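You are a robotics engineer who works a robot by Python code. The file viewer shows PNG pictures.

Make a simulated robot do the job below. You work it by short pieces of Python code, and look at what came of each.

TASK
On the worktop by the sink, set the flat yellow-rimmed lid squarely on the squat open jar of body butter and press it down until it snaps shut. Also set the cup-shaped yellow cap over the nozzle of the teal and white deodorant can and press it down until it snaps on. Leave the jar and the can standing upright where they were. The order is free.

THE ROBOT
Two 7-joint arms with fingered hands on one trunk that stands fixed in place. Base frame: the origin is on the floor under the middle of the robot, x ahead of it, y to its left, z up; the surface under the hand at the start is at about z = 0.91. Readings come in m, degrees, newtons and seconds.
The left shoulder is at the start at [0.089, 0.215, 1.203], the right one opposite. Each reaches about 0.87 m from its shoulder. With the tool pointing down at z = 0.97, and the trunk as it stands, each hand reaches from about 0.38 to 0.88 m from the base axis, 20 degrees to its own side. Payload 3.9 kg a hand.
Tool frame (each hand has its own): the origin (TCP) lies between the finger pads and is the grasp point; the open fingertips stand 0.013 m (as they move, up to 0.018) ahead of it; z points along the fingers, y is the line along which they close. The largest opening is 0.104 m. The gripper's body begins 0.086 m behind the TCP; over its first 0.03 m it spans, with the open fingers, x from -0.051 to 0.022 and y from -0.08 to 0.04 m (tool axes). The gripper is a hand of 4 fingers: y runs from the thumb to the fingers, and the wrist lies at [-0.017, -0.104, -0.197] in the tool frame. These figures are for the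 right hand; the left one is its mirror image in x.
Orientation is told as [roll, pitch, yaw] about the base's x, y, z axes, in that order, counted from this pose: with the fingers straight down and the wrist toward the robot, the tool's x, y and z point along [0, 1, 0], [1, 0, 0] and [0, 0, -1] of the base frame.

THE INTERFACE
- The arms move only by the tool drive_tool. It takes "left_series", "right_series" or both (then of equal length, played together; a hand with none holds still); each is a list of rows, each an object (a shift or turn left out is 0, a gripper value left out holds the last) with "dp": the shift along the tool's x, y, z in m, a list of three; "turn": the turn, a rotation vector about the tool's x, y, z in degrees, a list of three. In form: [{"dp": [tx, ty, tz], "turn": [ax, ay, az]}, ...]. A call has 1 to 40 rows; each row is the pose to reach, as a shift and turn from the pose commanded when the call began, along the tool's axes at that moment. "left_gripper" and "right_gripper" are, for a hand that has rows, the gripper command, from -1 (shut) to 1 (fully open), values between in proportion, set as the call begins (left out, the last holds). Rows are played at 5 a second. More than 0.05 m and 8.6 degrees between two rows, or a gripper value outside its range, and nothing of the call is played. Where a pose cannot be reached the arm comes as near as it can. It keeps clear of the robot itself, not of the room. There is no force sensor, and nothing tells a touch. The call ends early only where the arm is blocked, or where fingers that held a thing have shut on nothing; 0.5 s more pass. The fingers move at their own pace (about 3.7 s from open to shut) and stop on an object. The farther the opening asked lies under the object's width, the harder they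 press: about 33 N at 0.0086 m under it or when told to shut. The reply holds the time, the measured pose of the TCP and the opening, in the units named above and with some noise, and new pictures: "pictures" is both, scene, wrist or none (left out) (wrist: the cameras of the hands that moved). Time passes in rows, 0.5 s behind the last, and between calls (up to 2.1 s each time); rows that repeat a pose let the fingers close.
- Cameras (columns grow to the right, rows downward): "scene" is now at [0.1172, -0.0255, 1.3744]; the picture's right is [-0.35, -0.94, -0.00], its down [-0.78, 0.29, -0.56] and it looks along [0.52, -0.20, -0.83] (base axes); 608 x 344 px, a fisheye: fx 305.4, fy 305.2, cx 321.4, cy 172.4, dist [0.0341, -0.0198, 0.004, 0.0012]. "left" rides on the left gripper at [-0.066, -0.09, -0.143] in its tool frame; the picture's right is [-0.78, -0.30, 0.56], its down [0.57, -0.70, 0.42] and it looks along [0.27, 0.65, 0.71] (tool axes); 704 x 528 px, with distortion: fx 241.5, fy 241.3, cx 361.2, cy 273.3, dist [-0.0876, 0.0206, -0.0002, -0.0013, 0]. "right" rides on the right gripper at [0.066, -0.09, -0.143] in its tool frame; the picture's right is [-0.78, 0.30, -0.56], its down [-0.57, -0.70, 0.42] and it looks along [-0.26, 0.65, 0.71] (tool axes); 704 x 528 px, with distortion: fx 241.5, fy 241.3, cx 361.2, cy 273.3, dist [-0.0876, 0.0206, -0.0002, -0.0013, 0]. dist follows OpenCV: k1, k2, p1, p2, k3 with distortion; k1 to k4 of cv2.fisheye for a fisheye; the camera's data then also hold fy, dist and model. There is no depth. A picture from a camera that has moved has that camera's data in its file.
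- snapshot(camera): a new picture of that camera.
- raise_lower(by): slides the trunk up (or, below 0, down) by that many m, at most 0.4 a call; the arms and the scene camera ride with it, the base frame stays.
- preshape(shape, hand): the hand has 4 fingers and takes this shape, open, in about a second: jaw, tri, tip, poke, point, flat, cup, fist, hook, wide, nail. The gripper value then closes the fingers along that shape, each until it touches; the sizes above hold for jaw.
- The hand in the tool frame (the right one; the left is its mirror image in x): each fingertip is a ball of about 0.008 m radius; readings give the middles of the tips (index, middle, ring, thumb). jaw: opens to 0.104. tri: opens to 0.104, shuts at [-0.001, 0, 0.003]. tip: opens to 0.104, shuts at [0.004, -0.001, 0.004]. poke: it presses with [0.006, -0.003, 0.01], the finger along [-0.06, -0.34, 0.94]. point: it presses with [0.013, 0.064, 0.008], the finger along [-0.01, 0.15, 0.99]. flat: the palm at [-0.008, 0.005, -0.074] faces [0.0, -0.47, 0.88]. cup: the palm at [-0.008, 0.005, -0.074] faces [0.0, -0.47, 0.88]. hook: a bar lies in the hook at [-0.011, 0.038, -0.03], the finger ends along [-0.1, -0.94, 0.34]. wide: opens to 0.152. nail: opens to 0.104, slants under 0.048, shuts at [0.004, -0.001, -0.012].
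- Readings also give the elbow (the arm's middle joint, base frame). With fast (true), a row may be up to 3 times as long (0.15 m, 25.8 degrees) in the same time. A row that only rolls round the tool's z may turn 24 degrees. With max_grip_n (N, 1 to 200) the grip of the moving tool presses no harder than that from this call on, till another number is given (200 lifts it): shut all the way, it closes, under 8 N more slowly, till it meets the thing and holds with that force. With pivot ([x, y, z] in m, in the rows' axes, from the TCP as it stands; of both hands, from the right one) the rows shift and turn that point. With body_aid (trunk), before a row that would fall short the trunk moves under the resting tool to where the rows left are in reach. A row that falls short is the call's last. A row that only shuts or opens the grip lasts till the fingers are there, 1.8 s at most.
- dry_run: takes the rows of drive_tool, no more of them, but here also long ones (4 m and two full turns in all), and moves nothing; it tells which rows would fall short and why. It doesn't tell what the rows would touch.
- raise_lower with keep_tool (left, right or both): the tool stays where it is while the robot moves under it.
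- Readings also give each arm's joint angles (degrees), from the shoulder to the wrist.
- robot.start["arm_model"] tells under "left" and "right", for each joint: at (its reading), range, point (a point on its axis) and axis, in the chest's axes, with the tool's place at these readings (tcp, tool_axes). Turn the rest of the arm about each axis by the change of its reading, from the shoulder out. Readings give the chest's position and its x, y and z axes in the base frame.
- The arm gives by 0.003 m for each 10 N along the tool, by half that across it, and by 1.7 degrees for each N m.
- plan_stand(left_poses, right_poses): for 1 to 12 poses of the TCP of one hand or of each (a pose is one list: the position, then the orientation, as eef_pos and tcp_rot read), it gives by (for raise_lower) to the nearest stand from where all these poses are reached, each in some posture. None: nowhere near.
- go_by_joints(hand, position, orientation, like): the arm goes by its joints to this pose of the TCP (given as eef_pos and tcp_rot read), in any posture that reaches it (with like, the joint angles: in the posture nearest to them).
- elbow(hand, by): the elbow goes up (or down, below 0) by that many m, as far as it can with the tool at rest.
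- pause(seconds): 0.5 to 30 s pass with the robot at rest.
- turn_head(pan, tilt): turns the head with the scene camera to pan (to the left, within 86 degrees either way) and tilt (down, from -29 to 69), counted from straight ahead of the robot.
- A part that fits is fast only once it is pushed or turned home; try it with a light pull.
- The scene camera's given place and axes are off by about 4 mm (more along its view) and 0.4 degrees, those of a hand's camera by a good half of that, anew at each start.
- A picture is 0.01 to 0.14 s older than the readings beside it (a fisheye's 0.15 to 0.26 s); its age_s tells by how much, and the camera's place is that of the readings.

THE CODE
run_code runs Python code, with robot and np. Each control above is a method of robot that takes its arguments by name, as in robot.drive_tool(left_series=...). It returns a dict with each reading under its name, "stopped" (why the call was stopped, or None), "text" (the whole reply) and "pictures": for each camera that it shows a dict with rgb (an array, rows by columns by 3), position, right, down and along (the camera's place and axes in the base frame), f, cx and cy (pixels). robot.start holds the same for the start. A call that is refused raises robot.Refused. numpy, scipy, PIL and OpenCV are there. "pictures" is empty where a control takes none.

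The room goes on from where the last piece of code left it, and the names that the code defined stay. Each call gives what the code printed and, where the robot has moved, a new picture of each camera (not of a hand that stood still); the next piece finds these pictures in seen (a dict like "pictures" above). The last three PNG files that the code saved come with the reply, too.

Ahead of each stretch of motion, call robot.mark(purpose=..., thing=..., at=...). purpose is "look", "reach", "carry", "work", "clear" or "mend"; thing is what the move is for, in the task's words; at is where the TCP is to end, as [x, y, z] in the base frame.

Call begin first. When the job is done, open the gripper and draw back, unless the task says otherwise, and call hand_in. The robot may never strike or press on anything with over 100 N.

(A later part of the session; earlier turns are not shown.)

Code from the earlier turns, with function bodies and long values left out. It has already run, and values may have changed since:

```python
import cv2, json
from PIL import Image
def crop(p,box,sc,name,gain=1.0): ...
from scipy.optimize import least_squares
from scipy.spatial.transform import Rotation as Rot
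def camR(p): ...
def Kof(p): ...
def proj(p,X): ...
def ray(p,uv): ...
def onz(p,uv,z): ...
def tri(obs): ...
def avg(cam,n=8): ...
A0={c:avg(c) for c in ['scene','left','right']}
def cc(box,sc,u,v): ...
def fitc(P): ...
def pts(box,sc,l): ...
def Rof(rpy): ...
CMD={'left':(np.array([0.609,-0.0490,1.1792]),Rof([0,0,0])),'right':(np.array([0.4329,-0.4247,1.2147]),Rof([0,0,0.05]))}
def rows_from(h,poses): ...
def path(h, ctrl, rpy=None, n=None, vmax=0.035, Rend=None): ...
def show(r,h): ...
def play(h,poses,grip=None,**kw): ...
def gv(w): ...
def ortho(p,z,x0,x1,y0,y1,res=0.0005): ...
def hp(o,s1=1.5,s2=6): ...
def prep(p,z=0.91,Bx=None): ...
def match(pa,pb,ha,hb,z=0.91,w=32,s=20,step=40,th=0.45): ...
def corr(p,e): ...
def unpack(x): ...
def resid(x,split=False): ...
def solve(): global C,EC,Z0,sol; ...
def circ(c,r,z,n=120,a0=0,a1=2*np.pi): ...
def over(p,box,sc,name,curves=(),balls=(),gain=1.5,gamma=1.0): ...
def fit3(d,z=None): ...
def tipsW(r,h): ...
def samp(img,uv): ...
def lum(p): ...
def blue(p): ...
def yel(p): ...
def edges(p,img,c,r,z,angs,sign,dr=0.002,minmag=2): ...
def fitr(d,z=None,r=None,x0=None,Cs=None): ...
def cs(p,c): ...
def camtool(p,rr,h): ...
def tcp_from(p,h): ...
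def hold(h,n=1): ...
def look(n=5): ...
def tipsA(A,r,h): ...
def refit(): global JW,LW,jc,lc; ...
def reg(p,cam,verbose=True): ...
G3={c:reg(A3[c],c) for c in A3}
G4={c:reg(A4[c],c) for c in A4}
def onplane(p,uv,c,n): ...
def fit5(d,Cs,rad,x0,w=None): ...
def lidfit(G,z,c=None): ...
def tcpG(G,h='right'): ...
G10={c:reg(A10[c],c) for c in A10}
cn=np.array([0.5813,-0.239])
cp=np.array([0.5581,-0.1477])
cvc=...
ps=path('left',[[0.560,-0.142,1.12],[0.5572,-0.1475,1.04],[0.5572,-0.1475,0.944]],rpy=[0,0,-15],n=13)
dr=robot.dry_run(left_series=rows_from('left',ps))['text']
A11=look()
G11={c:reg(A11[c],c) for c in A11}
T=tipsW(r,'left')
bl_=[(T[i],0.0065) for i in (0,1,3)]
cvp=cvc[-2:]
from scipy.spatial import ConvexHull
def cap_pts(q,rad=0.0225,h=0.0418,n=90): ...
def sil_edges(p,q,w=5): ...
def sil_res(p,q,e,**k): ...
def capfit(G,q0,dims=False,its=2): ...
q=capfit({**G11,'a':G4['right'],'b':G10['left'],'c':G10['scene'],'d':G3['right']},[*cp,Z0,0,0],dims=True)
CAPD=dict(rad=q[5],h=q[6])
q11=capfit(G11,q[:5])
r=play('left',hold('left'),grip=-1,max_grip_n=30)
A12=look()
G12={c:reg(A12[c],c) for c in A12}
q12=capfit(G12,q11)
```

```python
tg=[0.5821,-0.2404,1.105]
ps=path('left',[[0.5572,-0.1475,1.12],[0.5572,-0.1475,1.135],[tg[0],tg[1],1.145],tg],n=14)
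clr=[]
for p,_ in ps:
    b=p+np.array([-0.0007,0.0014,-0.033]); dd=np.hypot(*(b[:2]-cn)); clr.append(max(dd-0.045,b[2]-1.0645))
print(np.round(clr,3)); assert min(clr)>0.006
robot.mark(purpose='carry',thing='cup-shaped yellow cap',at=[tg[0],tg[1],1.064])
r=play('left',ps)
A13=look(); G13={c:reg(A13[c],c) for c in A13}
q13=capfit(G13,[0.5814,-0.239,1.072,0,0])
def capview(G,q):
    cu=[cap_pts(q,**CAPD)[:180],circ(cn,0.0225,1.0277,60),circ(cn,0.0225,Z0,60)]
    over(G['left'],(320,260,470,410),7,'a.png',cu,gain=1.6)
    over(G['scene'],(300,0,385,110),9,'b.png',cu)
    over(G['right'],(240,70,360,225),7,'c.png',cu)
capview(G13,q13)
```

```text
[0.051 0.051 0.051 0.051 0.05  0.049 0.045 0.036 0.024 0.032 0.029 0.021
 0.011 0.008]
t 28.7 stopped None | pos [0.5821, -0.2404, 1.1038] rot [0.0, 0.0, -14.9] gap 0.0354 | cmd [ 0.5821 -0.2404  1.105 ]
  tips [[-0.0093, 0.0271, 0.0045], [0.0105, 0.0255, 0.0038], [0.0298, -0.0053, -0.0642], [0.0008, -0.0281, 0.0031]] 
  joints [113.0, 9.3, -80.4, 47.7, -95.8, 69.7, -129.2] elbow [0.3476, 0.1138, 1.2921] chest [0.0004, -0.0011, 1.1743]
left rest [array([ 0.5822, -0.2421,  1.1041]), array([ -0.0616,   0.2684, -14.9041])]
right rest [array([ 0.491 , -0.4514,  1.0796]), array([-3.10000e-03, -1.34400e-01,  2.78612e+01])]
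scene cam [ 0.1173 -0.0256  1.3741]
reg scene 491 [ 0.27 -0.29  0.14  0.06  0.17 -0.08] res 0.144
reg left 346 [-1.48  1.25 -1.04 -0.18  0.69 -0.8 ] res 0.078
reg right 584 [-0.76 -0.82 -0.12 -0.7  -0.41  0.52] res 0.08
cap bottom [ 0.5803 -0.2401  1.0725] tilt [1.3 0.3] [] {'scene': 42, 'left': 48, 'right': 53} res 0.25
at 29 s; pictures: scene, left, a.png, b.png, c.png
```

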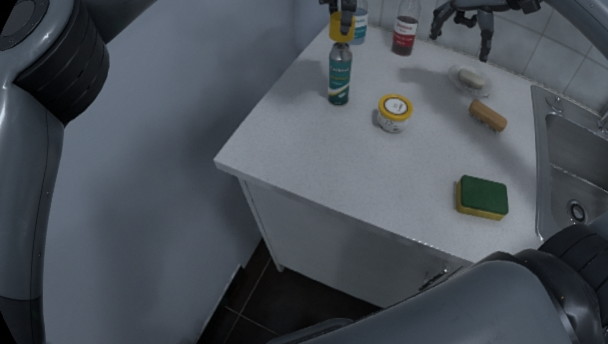

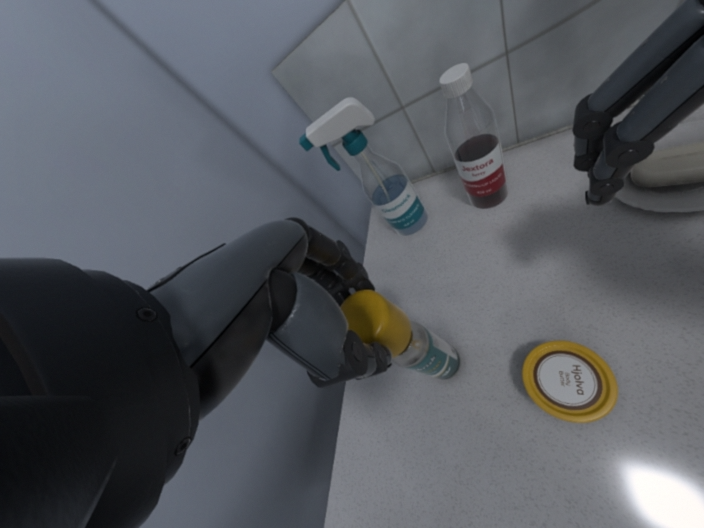

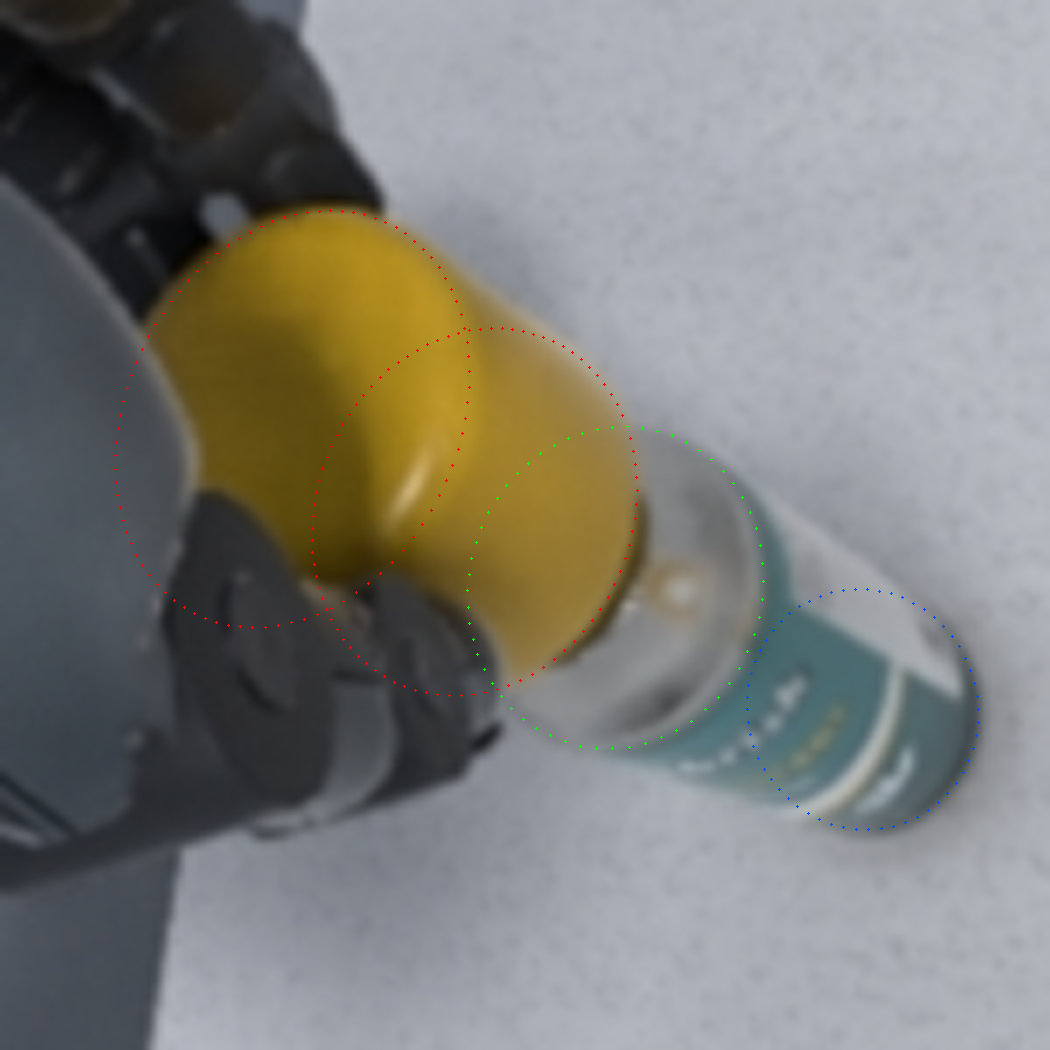

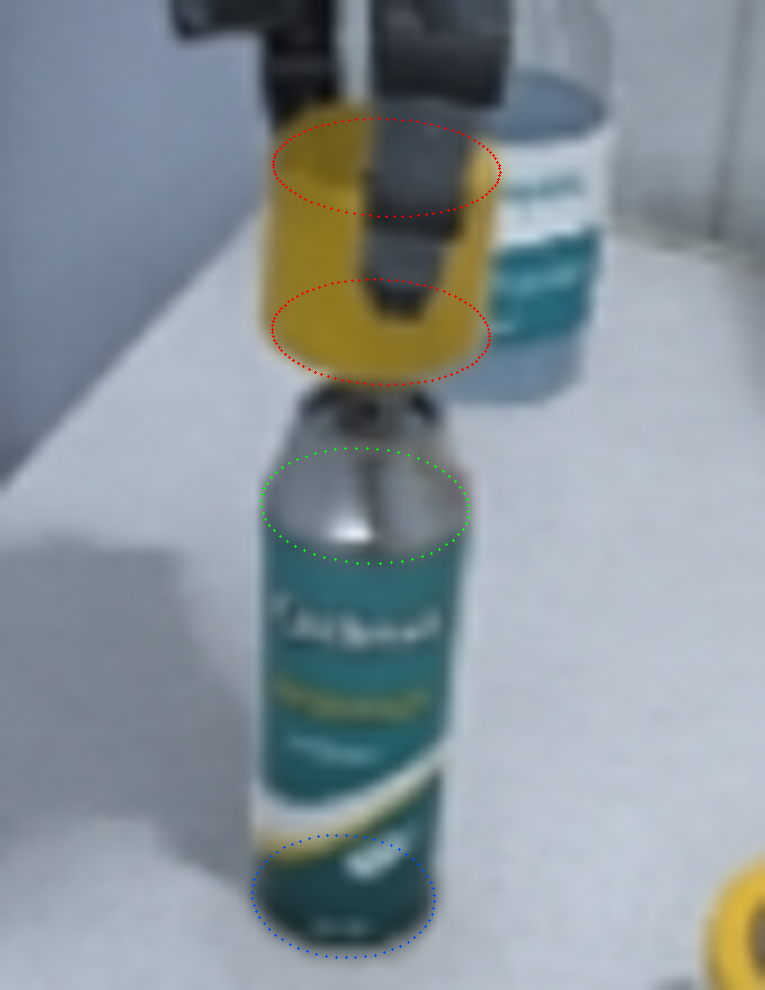

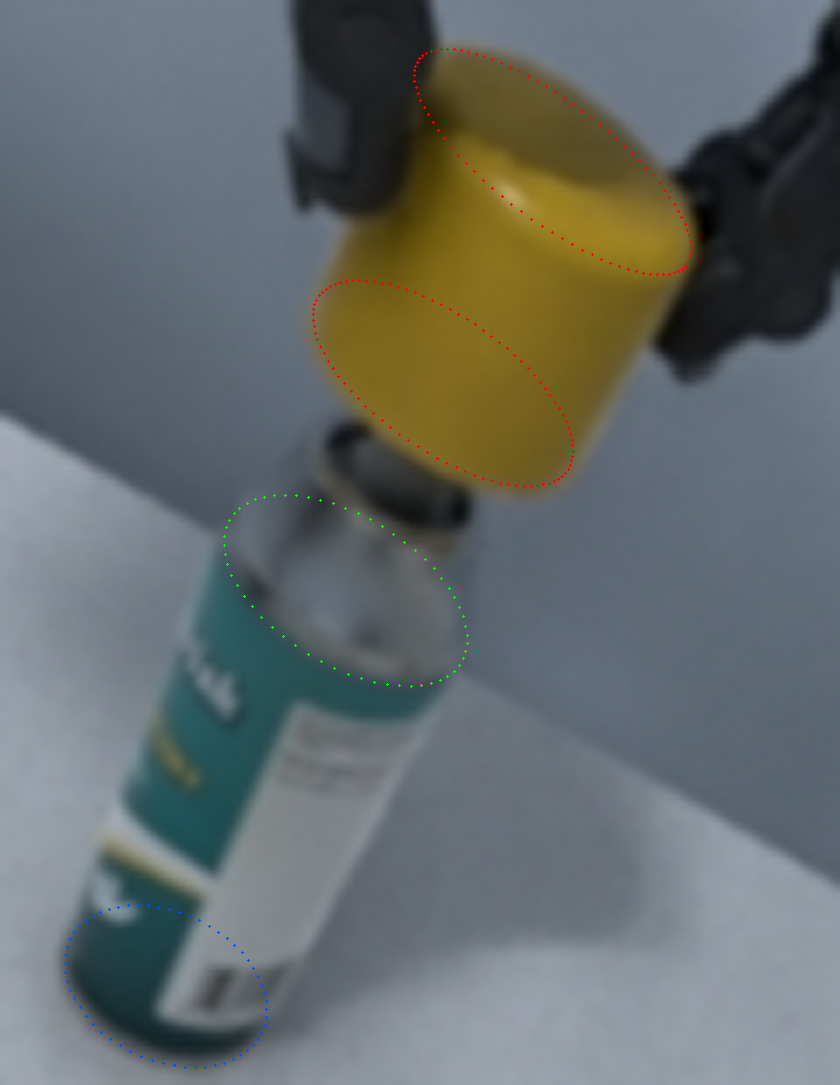

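```python
Rl=CMD['left'][1]
robot.mark(purpose='carry',thing='cup-shaped yellow cap',at=[0.5828,-0.2400,1.066])
r=play('left',[([0.5828,-0.2400,z],Rl) for z in (1.100,1.091,1.082,1.075,1.071,1.068,1.066)])
A14=look(); G14={c:reg(A14[c],c) for c in A14}
q14=capfit(G14,[0.5814,-0.239,1.034,0,0])
for G in (G13,G14): print(tcpG(G,'left'))
capview(G14,q14)
```

```text
t 30.3 stopped None | pos [0.5834, -0.24, 1.067] rot [-0.1, 0.1, -15.0] gap 0.0354 | cmd [ 0.5828 -0.24    1.066 ]
  tips [[-0.0093, 0.0279, 0.0034], [0.0105, 0.0255, 0.0038], [0.0295, -0.0042, -0.0645], [-0.0009, -0.0278, 0.0033]] 
  joints [110.2, 9.0, -82.5, 50.0, -97.7, 66.7, -126.6] elbow [0.3556, 0.1212, 1.2763] chest [-0.0009, -0.0003, 1.1754]
left rest [array([ 0.5822, -0.2403,  1.0672]), array([ -0.0487,   0.166 , -15.0653])]
right rest [array([ 0.4903, -0.4512,  1.0801]), array([-0.028 , -0.1683, 27.8532])]
scene cam [ 0.1164 -0.0253  1.3742]
reg scene 490 [ 0.13 -1.36  0.49  0.91  0.12  0.  ] res 0.134
reg left 315 [-1.42  0.31 -0.78 -0.07  0.38  0.41] res 0.083
reg right 586 [-0.51 -0.98  0.11 -0.54 -0.07  0.5 ] res 0.072
cap bottom [ 0.5827 -0.2397  1.0348] tilt [-2.3  0.3] [] {'scene': 34, 'left': 34, 'right': 40} res 0.13
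(array([ 0.5804, -0.2404,  1.1062]), array([ -0.09,   0.34, -14.93]))
(array([ 0.581 , -0.2395,  1.0695]), array([ -0.17,   0.24, -15.01]))
at 30 s; pictures: scene, left, a.png, b.png, c.png
```

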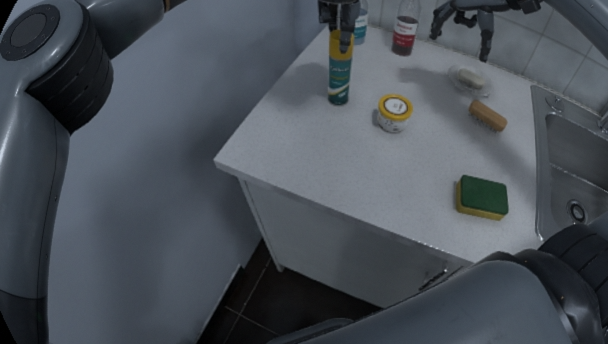

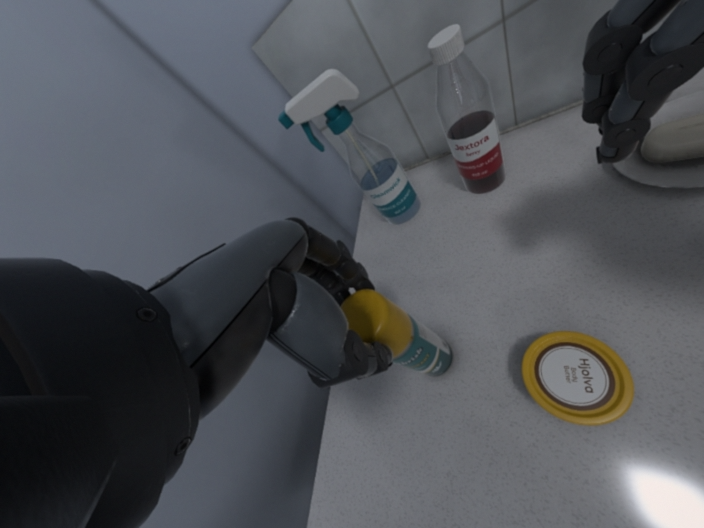

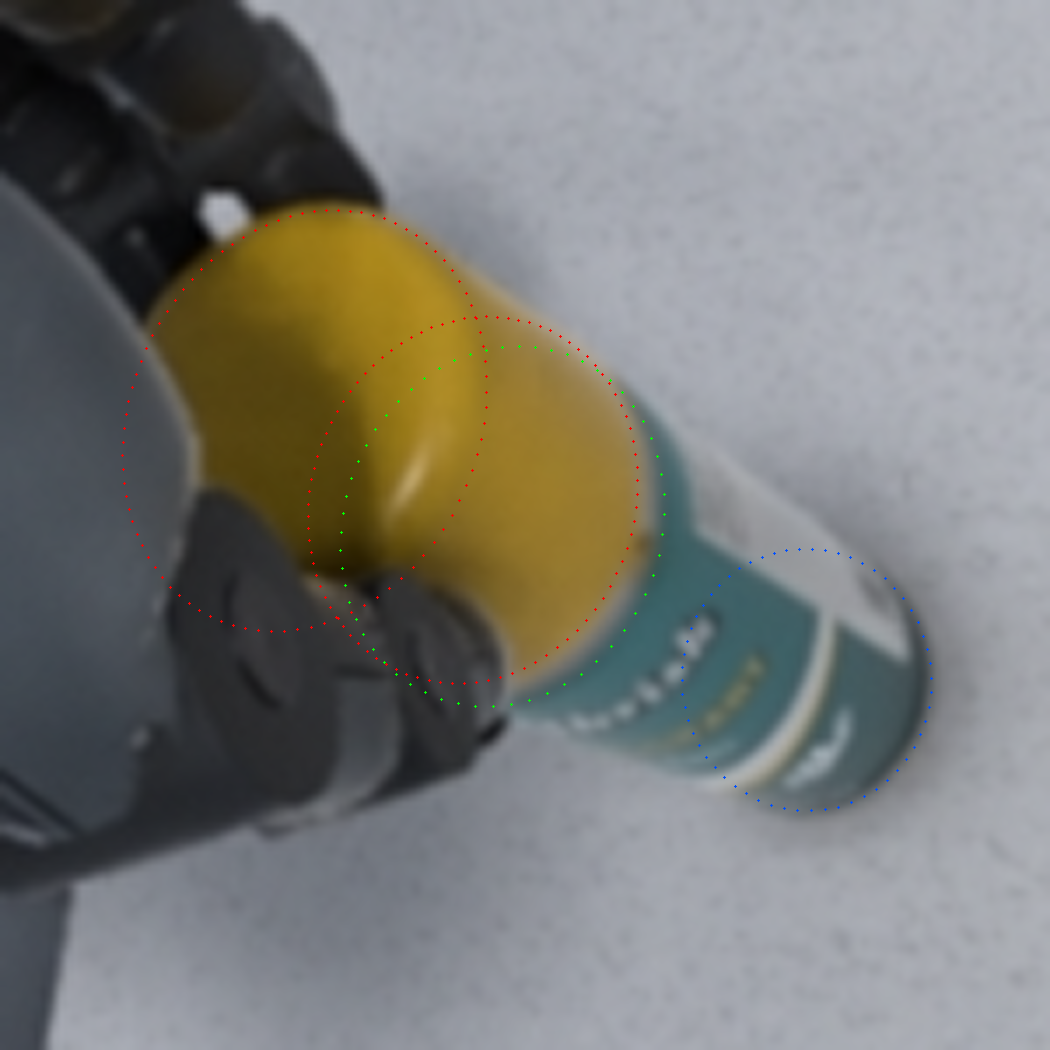

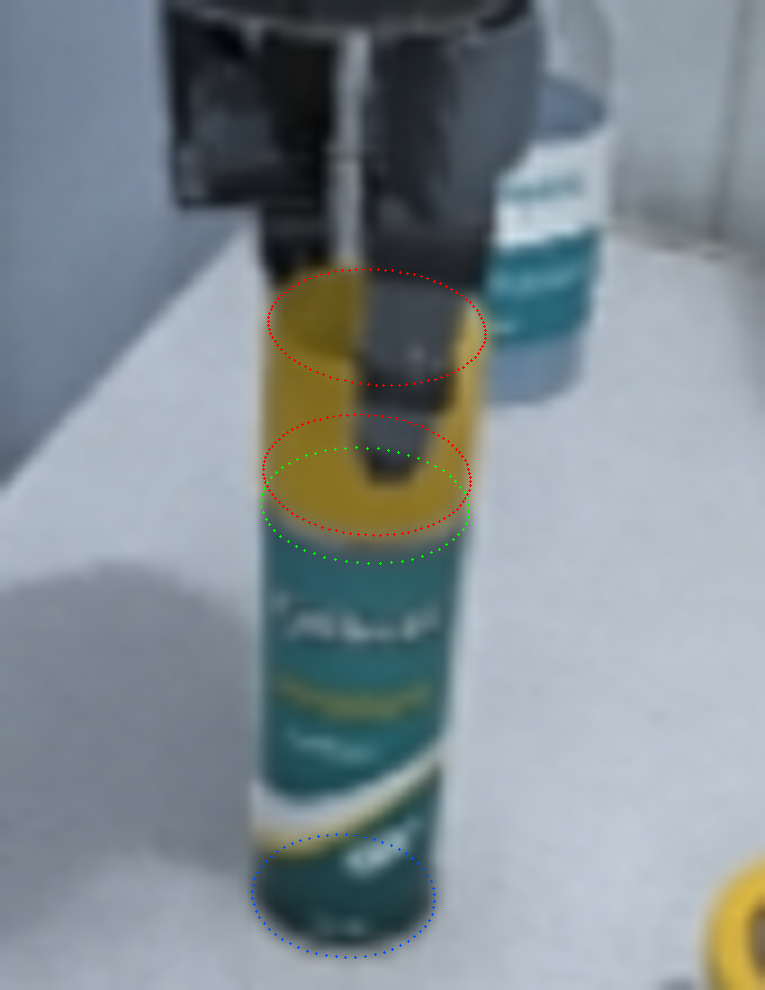

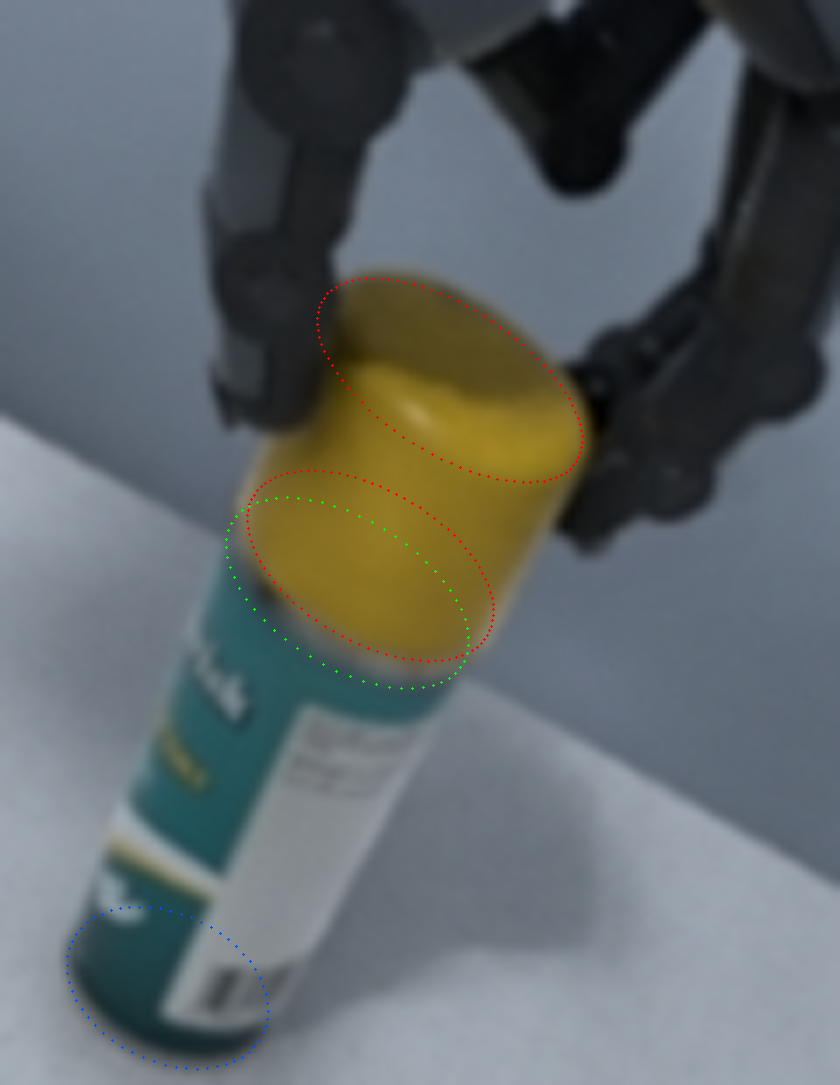

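```python
robot.mark(purpose='work',thing='cup-shaped yellow cap',at=[0.5827,-0.2400,1.0585])
r=play('left',[([0.5827,-0.2400,z],Rl) for z in (1.0645,1.0625,1.0605,1.0585)],grip=-1,max_grip_n=33)
A15=look(); G15={c:reg(A15[c],c) for c in A15}
q15=capfit(G15,[0.5814,-0.239,1.033,0,0])
for G in (G13,G14,G15): print(tcpG(G,'left'))
def side(p,z0=0.9,z1=1.09,w=0.035,res=0.0002):
    v=cn-p['position'][:2]; v/=np.linalg.norm(v); t=np.array([v[1],-v[0]])
    Zs,Us=np.meshgrid(np.arange(z1,z0,-res),np.arange(-w,w,res),indexing='ij')
    D=-np.sqrt(np.maximum(0.0225**2-Us**2,0))
    X=np.c_[cn+np.outer(Us.ravel(),t)+np.outer(D.ravel(),v),Zs.ravel()]
    uv=proj(p,X).astype(np.float32).reshape(*Zs.shape,2)
    im=np.clip(cv2.remap(p['rgb'].astype(np.float32),uv[...,0],uv[...,1],cv2.INTER_CUBIC)*1.7,0,255).astype(np.uint8)
    return im
def rimz(p):
    im=side(p,1.015,1.055,0.008).astype(float).mean(1); zs=np.arange(1.055,1.015,-0.0002)[:len(im)]
    return round(zs[np.gradient(im[:,2]).argmax()],4),round(zs[np.gradient(im[:,0]).argmin()],4)
for G in (G14,G15): print({k:rimz(G[k]) for k in ['left','right']})
Image.fromarray(np.hstack([side(G[k]) for k in ['right','left'] for G in (G14,G15)])).save('a.png')
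```

```text
t 31.4 stopped None | pos [0.5819, -0.2395, 1.0646] rot [-0.3, -0.2, -15.0] gap 0.0349 | cmd [ 0.5827 -0.24    1.0585]
  tips [[-0.0093, 0.0279, 0.0034], [0.0105, 0.0255, 0.0038], [0.0295, -0.0042, -0.0645], [-0.0016, -0.0283, 0.002]] 
  joints [110.0, 9.2, -82.7, 50.5, -98.0, 66.3, -126.1] elbow [0.3551, 0.1198, 1.2758] chest [-0.0009, 0.001, 1.1754]
left rest [array([ 0.5812, -0.2403,  1.0657]), array([ -0.2525,  -0.114 , -15.0246])]
right rest [array([ 0.4901, -0.4511,  1.0811]), array([-0.0491, -0.2351, 27.9042])]
scene cam [ 0.1152 -0.0248  1.3744]
reg scene 489 [-0.09 -0.74  0.11  0.44 -0.04  0.1 ] res 0.129
reg left 313 [-1.33  0.88 -0.71 -0.04  0.35  0.62] res 0.077
reg right 589 [-1.7  -1.16 -0.26  0.08 -0.48  0.69] res 0.07
cap bottom [ 0.5818 -0.2398  1.0334] tilt [-2.9  0.6] [] {'scene': 34, 'left': 36, 'right': 33} res 0.13
(array([ 0.5804, -0.2404,  1.1062]), array([ -0.09,   0.34, -14.93]))
(array([ 0.581 , -0.2395,  1.0695]), array([ -0.17,   0.24, -15.01]))
(array([ 0.5796, -0.2391,  1.0675]), array([ -0.39,  -0.05, -14.96]))
{'left': (np.float64(1.0358), np.float64(1.0298)), 'right': (np.float64(1.035), np.float64(1.0296))}
{'left': (np.float64(1.0326), np.float64(1.0292)), 'right': (np.float64(1.0332), np.float64(1.0294))}
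at 31 s; pictures: scene, a.png
```

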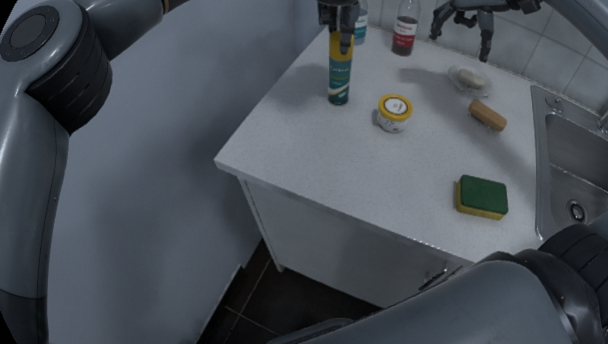

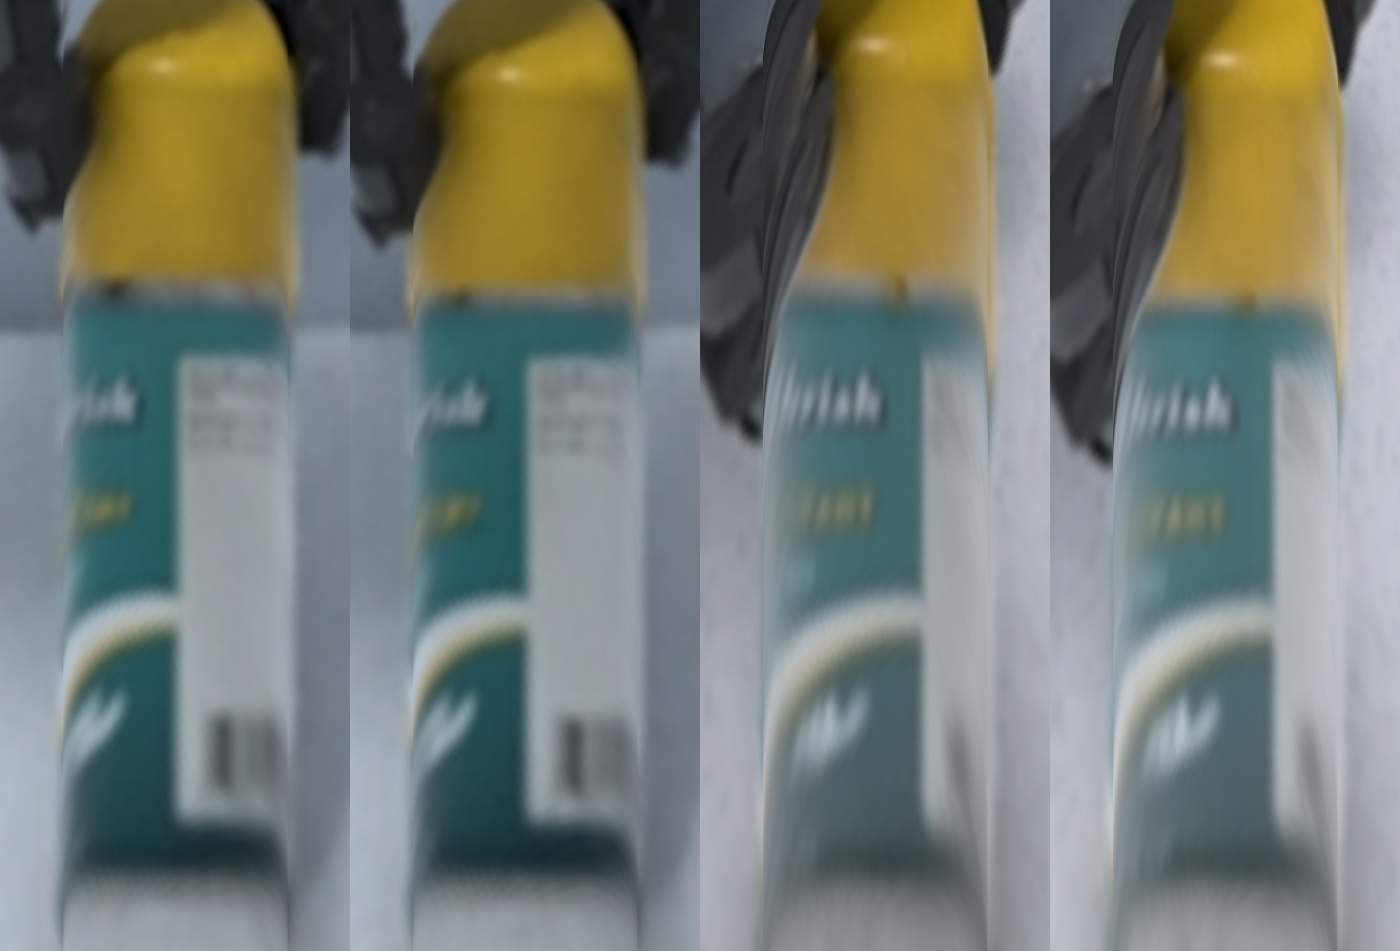

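```python
robot.mark(purpose='work',thing='cup-shaped yellow cap',at=[0.5829,-0.2398,1.0735])
r=play('left',[([0.5829,-0.2398,z],Rl) for z in (1.062,1.0665,1.0705,1.0735)])
A16=look(); G16={c:reg(A16[c],c) for c in A16}
print(tcpG(G16,'left'))
for G in (G15,G16): print({k:rimz(G[k]) for k in ['left','right']})
Image.fromarray(np.hstack([side(G[k]) for k in ['right','scene'] for G in (G15,G16)])).save('a.png')
```

```text
t 32.5 stopped None | pos [0.5842, -0.2379, 1.0719] rot [-0.1, 0.0, -14.8] gap 0.0341 | cmd [ 0.5829 -0.2398  1.0735]
  tips [[-0.0093, 0.0279, 0.0034], [0.0112, 0.0272, 0.0037], [0.0295, -0.0042, -0.0645], [-0.0014, -0.0275, 0.003]] 
  joints [110.7, 9.4, -82.3, 50.0, -97.4, 67.2, -126.9] elbow [0.3536, 0.1202, 1.2799] chest [-0.0, 0.0002, 1.1745]
left rest [array([ 0.5836, -0.2403,  1.0732]), array([ -0.1005,   0.1314, -14.9594])]
right rest [array([ 0.4911, -0.4514,  1.0791]), array([ 0.0765, -0.1212, 27.8592])]
scene cam [ 0.1171 -0.0257  1.3741]
reg scene 490 [-0.04 -0.72  0.59  0.35  0.12  0.1 ] res 0.133
reg left 317 [-0.74  1.68 -0.28  0.79  0.57 -0.94] res 0.078
reg right 583 [-0.59 -1.48 -0.84 -0.5  -0.93  1.13] res 0.067
(array([ 0.5816, -0.2385,  1.0742]), array([ -0.1 ,   0.29, -14.95]))
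{'left': (np.float64(1.0326), np.float64(1.0292)), 'right': (np.float64(1.0332), np.float64(1.0294))}
{'left': (np.float64(1.043), np.float64(1.04)), 'right': (np.float64(1.0402), np.float64(1.0372))}
at 33 s; pictures: scene, left, a.png
```

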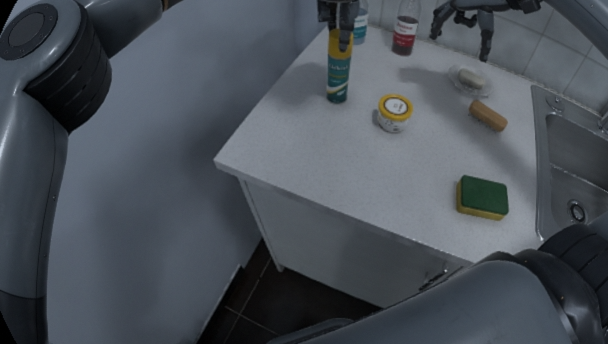

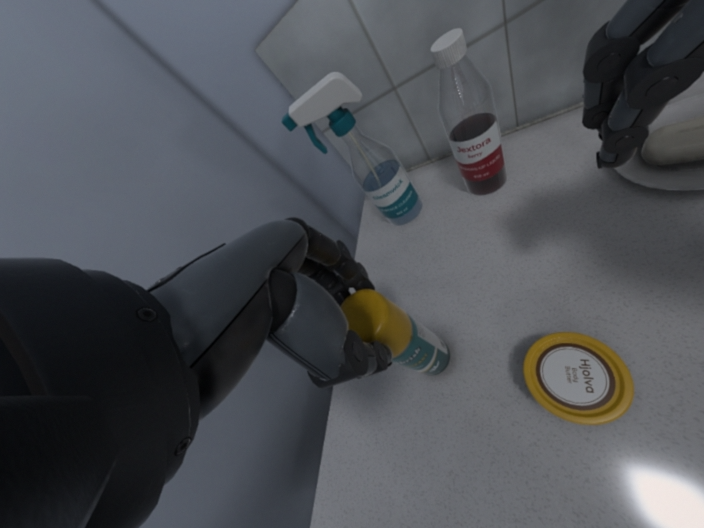

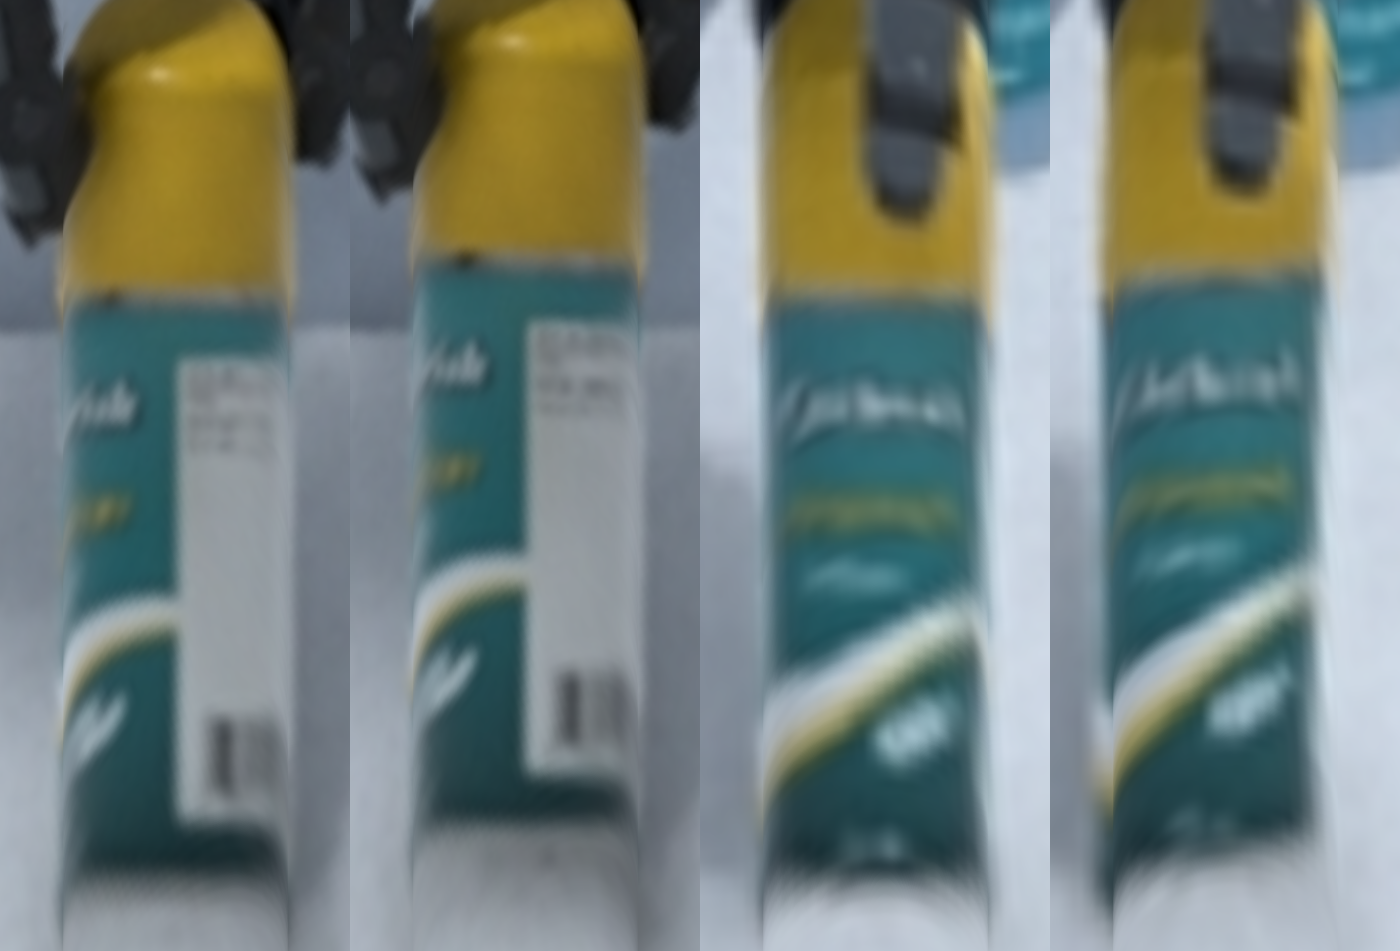

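```python
Rl2=Rot.from_rotvec(np.array([-0.7,0.7,0])*1.2,degrees=True).as_matrix()@Rl
robot.mark(purpose='carry',thing='deodorant can',at=[0.5824,-0.2404,1.0667])
r=play('left',path('left',[[0.5824,-0.2404,1.0667]],Rend=Rl2,n=4))
robot.mark(purpose='clear',thing='cup-shaped yellow cap',at=[0.56,-0.12,1.17])
r=play('left',hold('left'),grip=gv(0.076))
A17=look(); G17={c:reg(A17[c],c) for c in A17}
print({k:rimz(G17[k]) for k in ['left','right']})
Image.fromarray(np.hstack([side(G17[k],z1=1.1,w=0.06,res=0.00025) for k in ['right','scene','left']])).save('a.png')
```

```text
t 33.7 stopped None | pos [0.5821, -0.2408, 1.0671] rot [-0.9, 0.7, -15.0] gap 0.0341 | cmd [ 0.5824 -0.2404  1.0667]
  tips [[-0.0093, 0.0279, 0.0034], [0.0112, 0.0272, 0.0037], [0.0295, -0.0042, -0.0645], [-0.0014, -0.0275, 0.003]] 
  joints [109.9, 9.3, -82.2, 50.0, -97.2, 66.6, -126.8] elbow [0.3544, 0.119, 1.2763] chest [0.0002, 0.0002, 1.1746]
t 35.3 stopped None | pos [0.582, -0.2407, 1.0676] rot [-0.9, 0.6, -15.0] gap 0.0769 | cmd [ 0.5824 -0.2404  1.0667]
  tips [[-0.0107, 0.0455, 0.0036], [0.0116, 0.0457, 0.0044], [0.0296, -0.0073, -0.0539], [0.0002, -0.0468, 0.0032]] 
  joints [109.9, 9.3, -82.1, 50.0, -97.1, 66.7, -126.8] elbow [0.3543, 0.1185, 1.2753] chest [0.0001, 0.0003, 1.1746]
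left rest [array([ 0.5831, -0.2409,  1.0679]), array([ -0.86  ,   0.7594, -14.9399])]
right rest [array([ 0.4912, -0.4514,  1.0788]), array([ 0.0822, -0.1149, 27.8498])]
scene cam [ 0.1172 -0.0256  1.3741]
reg scene 496 [ 0.08 -0.41  0.07  0.19  0.06  0.03] res 0.134
reg left 310 [-0.89  1.43 -1.16 -0.37 -0.72 -0.17] res 0.077
reg right 584 [-0.76 -1.37 -1.09 -0.6  -1.14  1.11] res 0.076
{'left': (np.float64(1.0316), np.float64(1.0272)), 'right': (np.float64(1.0322), np.float64(1.0284))}
at 35 s; pictures: scene, left, a.png
```

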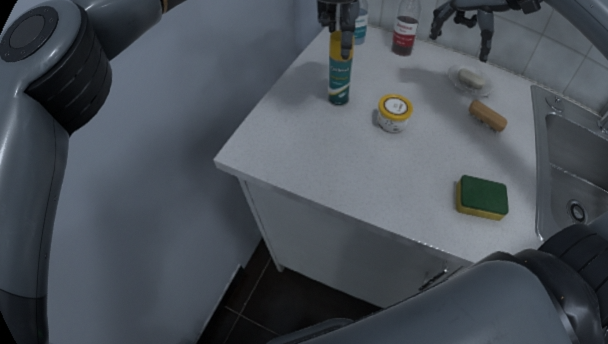

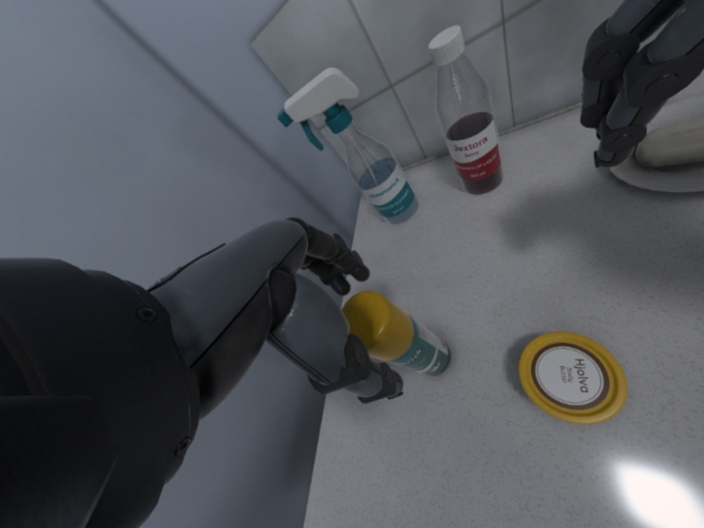

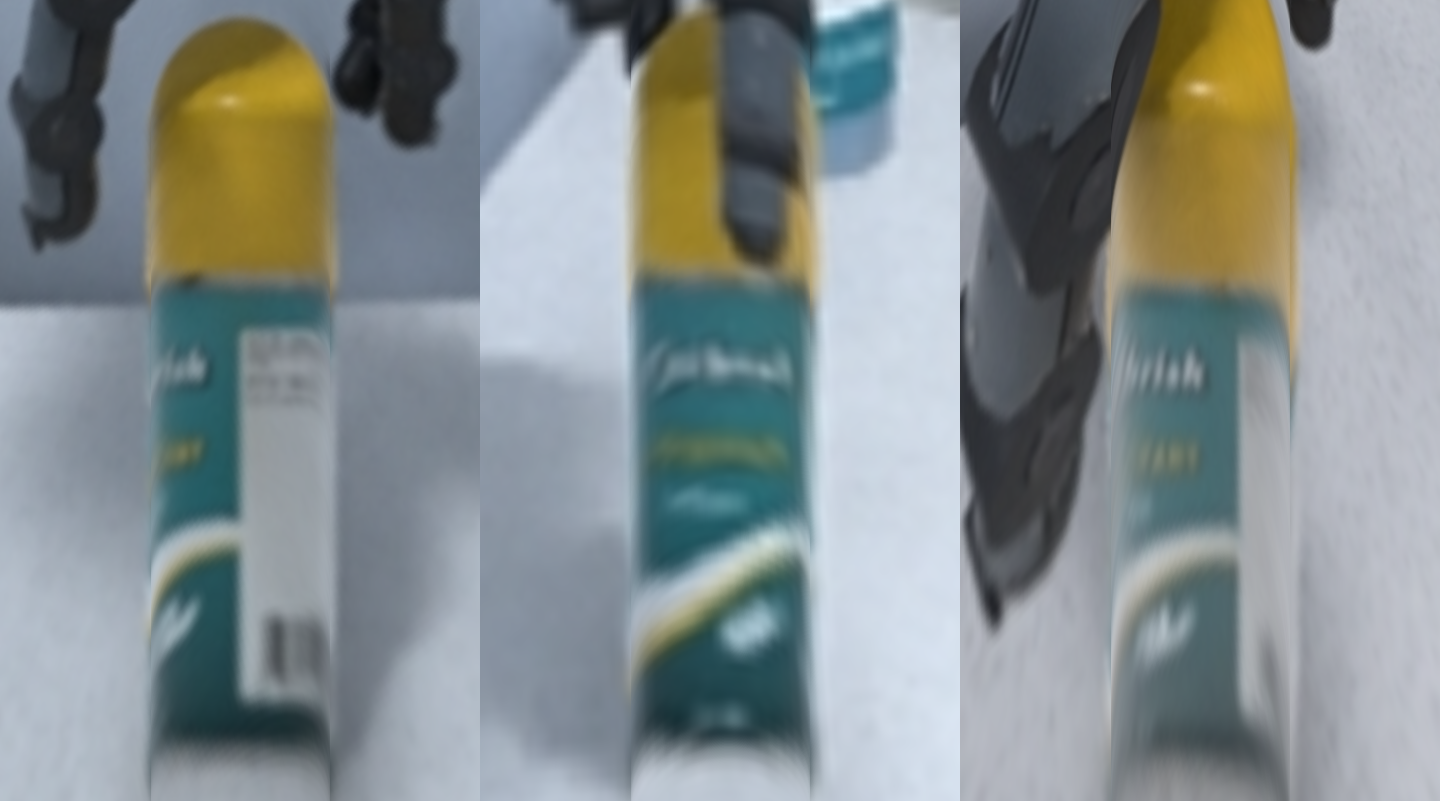

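```python
robot.mark(purpose='clear',thing='cup-shaped yellow cap',at=[0.56,-0.13,1.17])
r=play('left',path('left',[[0.5824,-0.2404,1.14],[0.5824,-0.2404,1.165],[0.56,-0.13,1.17]],rpy=[0,0,-15]),grip=1)
A18=look(); G18={c:reg(A18[c],c) for c in A18}
o=lidfit(G18,jc[3]+0.0013); q18=capfit(G18,[0.5814,-0.239,1.033,0,0]); print(rimz(G18['right']))
crop(A18['right'],(170,100,340,310),5,'a.png',1.5)
Image.fromarray(np.clip(np.vstack([cv2.resize(A['scene']['rgb'][0:230,270:540],None,fx=3,fy=3,interpolation=cv2.INTER_CUBIC) for A in (A0,A18)])*1.4,0,255).astype(np.uint8)).save('b.png')
```

```text
t 37.4 stopped None | pos [0.5593, -0.129, 1.1679] rot [-0.1, 0.1, -14.9] gap 0.0933 | cmd [ 0.56 -0.13  1.17]
  tips [[-0.012, 0.059, 0.0017], [0.0104, 0.0594, 0.004], [0.0296, -0.0073, -0.0539], [0.0002, -0.0598, 0.0002]] 
  joints [113.5, 34.3, -77.4, 74.4, -93.2, 74.9, -127.3] elbow [0.35, 0.2347, 1.3334] chest [0.0002, 0.0003, 1.1746]
left rest [array([ 0.559 , -0.1299,  1.1701]), array([ -0.0923,   0.2453, -14.9727])]
right rest [array([ 0.4911, -0.4515,  1.0788]), array([ 0.0866, -0.1084, 27.839 ])]
scene cam [ 0.11718 -0.02572  1.3741 ]
reg scene 496 [-0.31 -0.28 -0.06  0.11  0.03  0.2 ] res 0.134
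reg left 460 [ 0.06  0.11  0.24  0.27 -0.1  -0.29] res 0.079
reg right 582 [-0.68 -1.46 -0.97 -0.57 -1.04  1.15] res 0.069
scene (array([ 0.4762, -0.3167,  0.0216,  0.9614]), np.float64(0.00032), 90)
right (array([ 0.4764, -0.3165,  0.0225,  0.9614]), np.float64(6e-05), 90)
right only, r fixed (array([ 0.4759, -0.3171,  0.0225,  0.9629]), np.float64(6e-05), 90)
5dof (array([ 0.4763, -0.3166,  0.9617]), array([ 0.2, -0.8]), np.float64(0.0001))
cap bottom [ 0.5811 -0.2402  1.0334] tilt [-0.5  1.2] [] {'scene': 48, 'left': 82, 'right': 70} res 0.16
(np.float64(1.033), np.float64(1.0294))
at 38 s; pictures: scene, left, a.png, b.png
```

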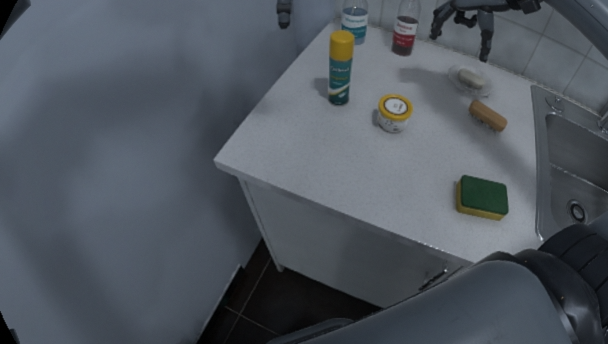

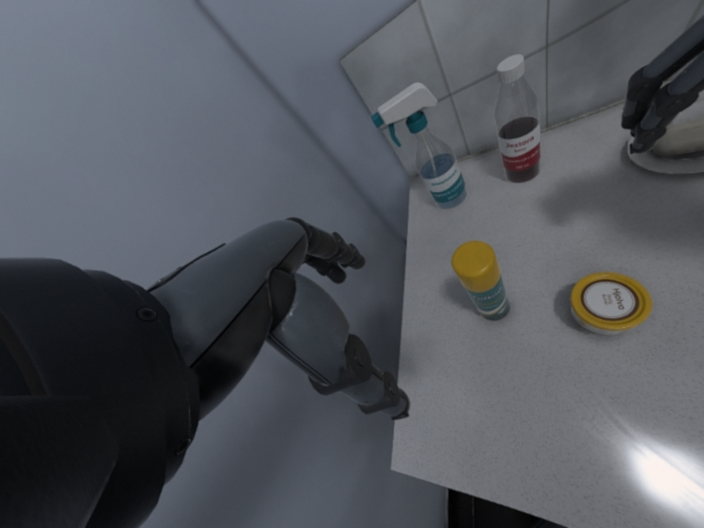

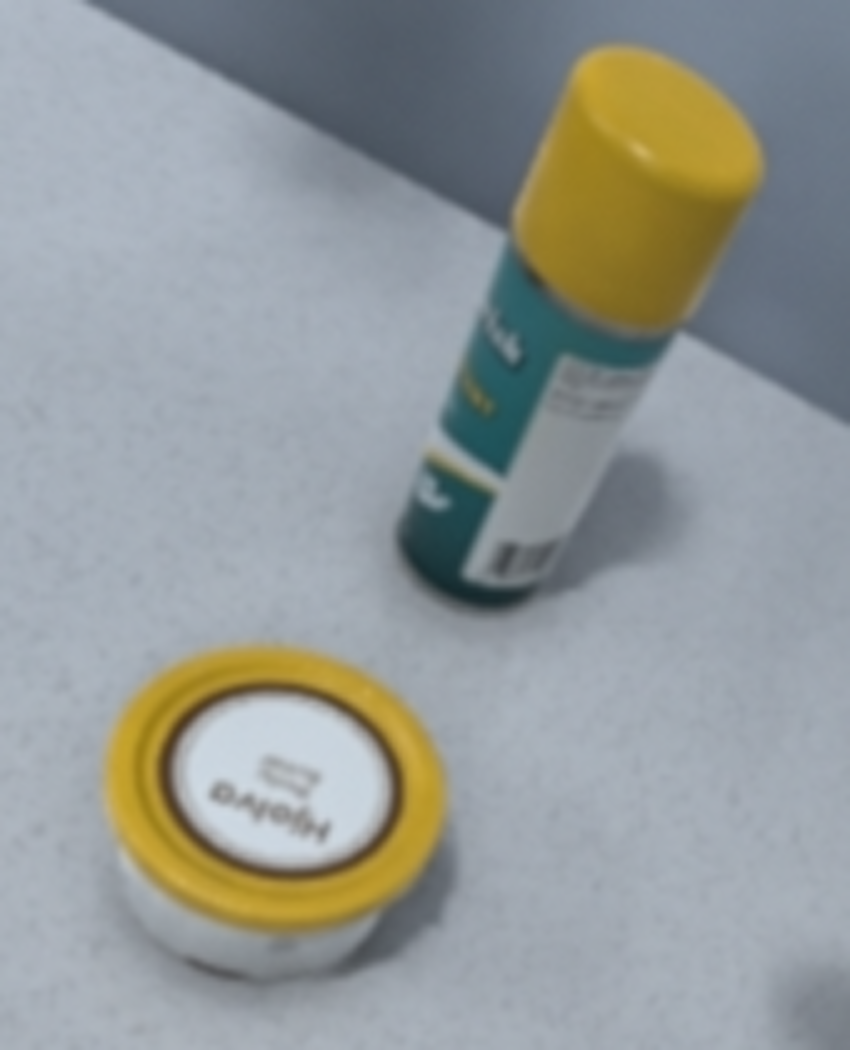

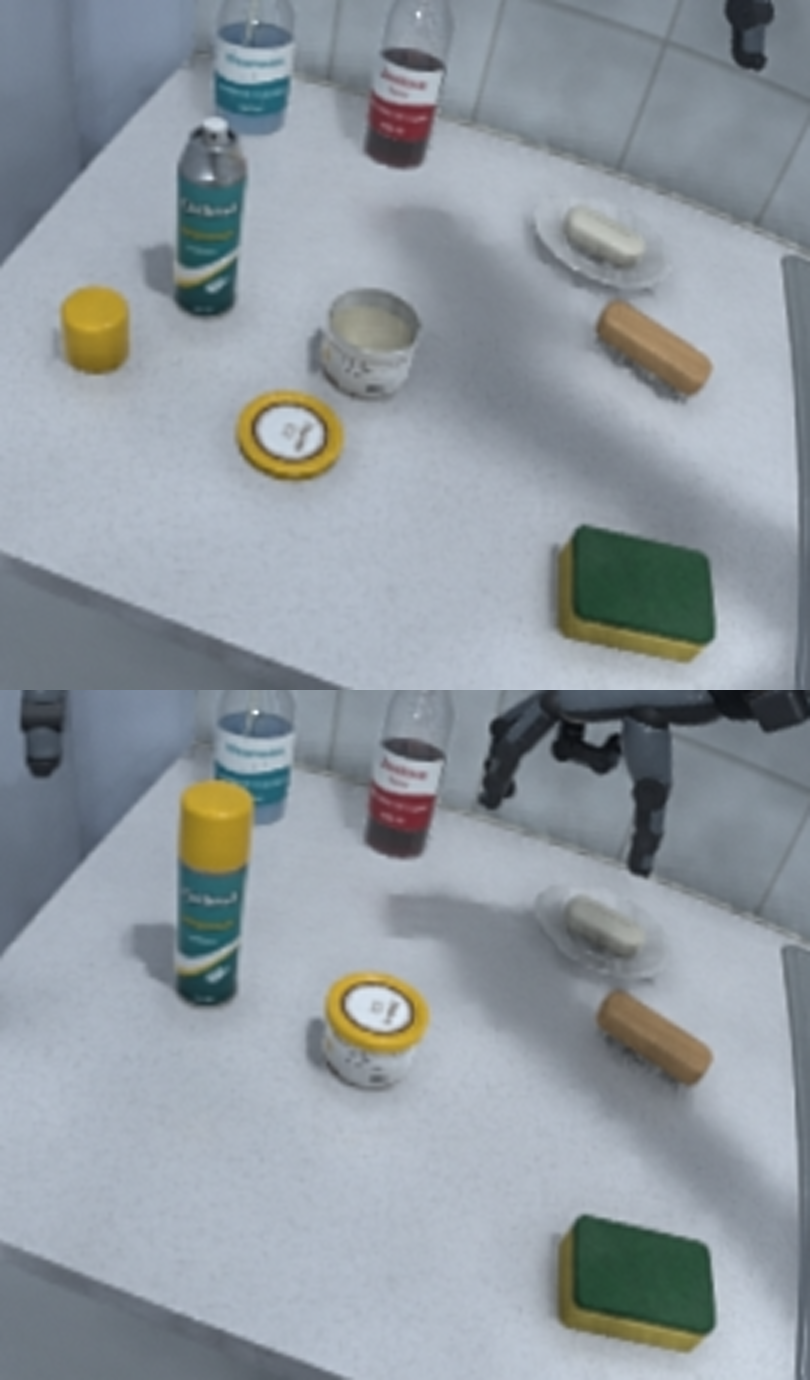

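Request:
hand_in()

```text
Handed in.
```

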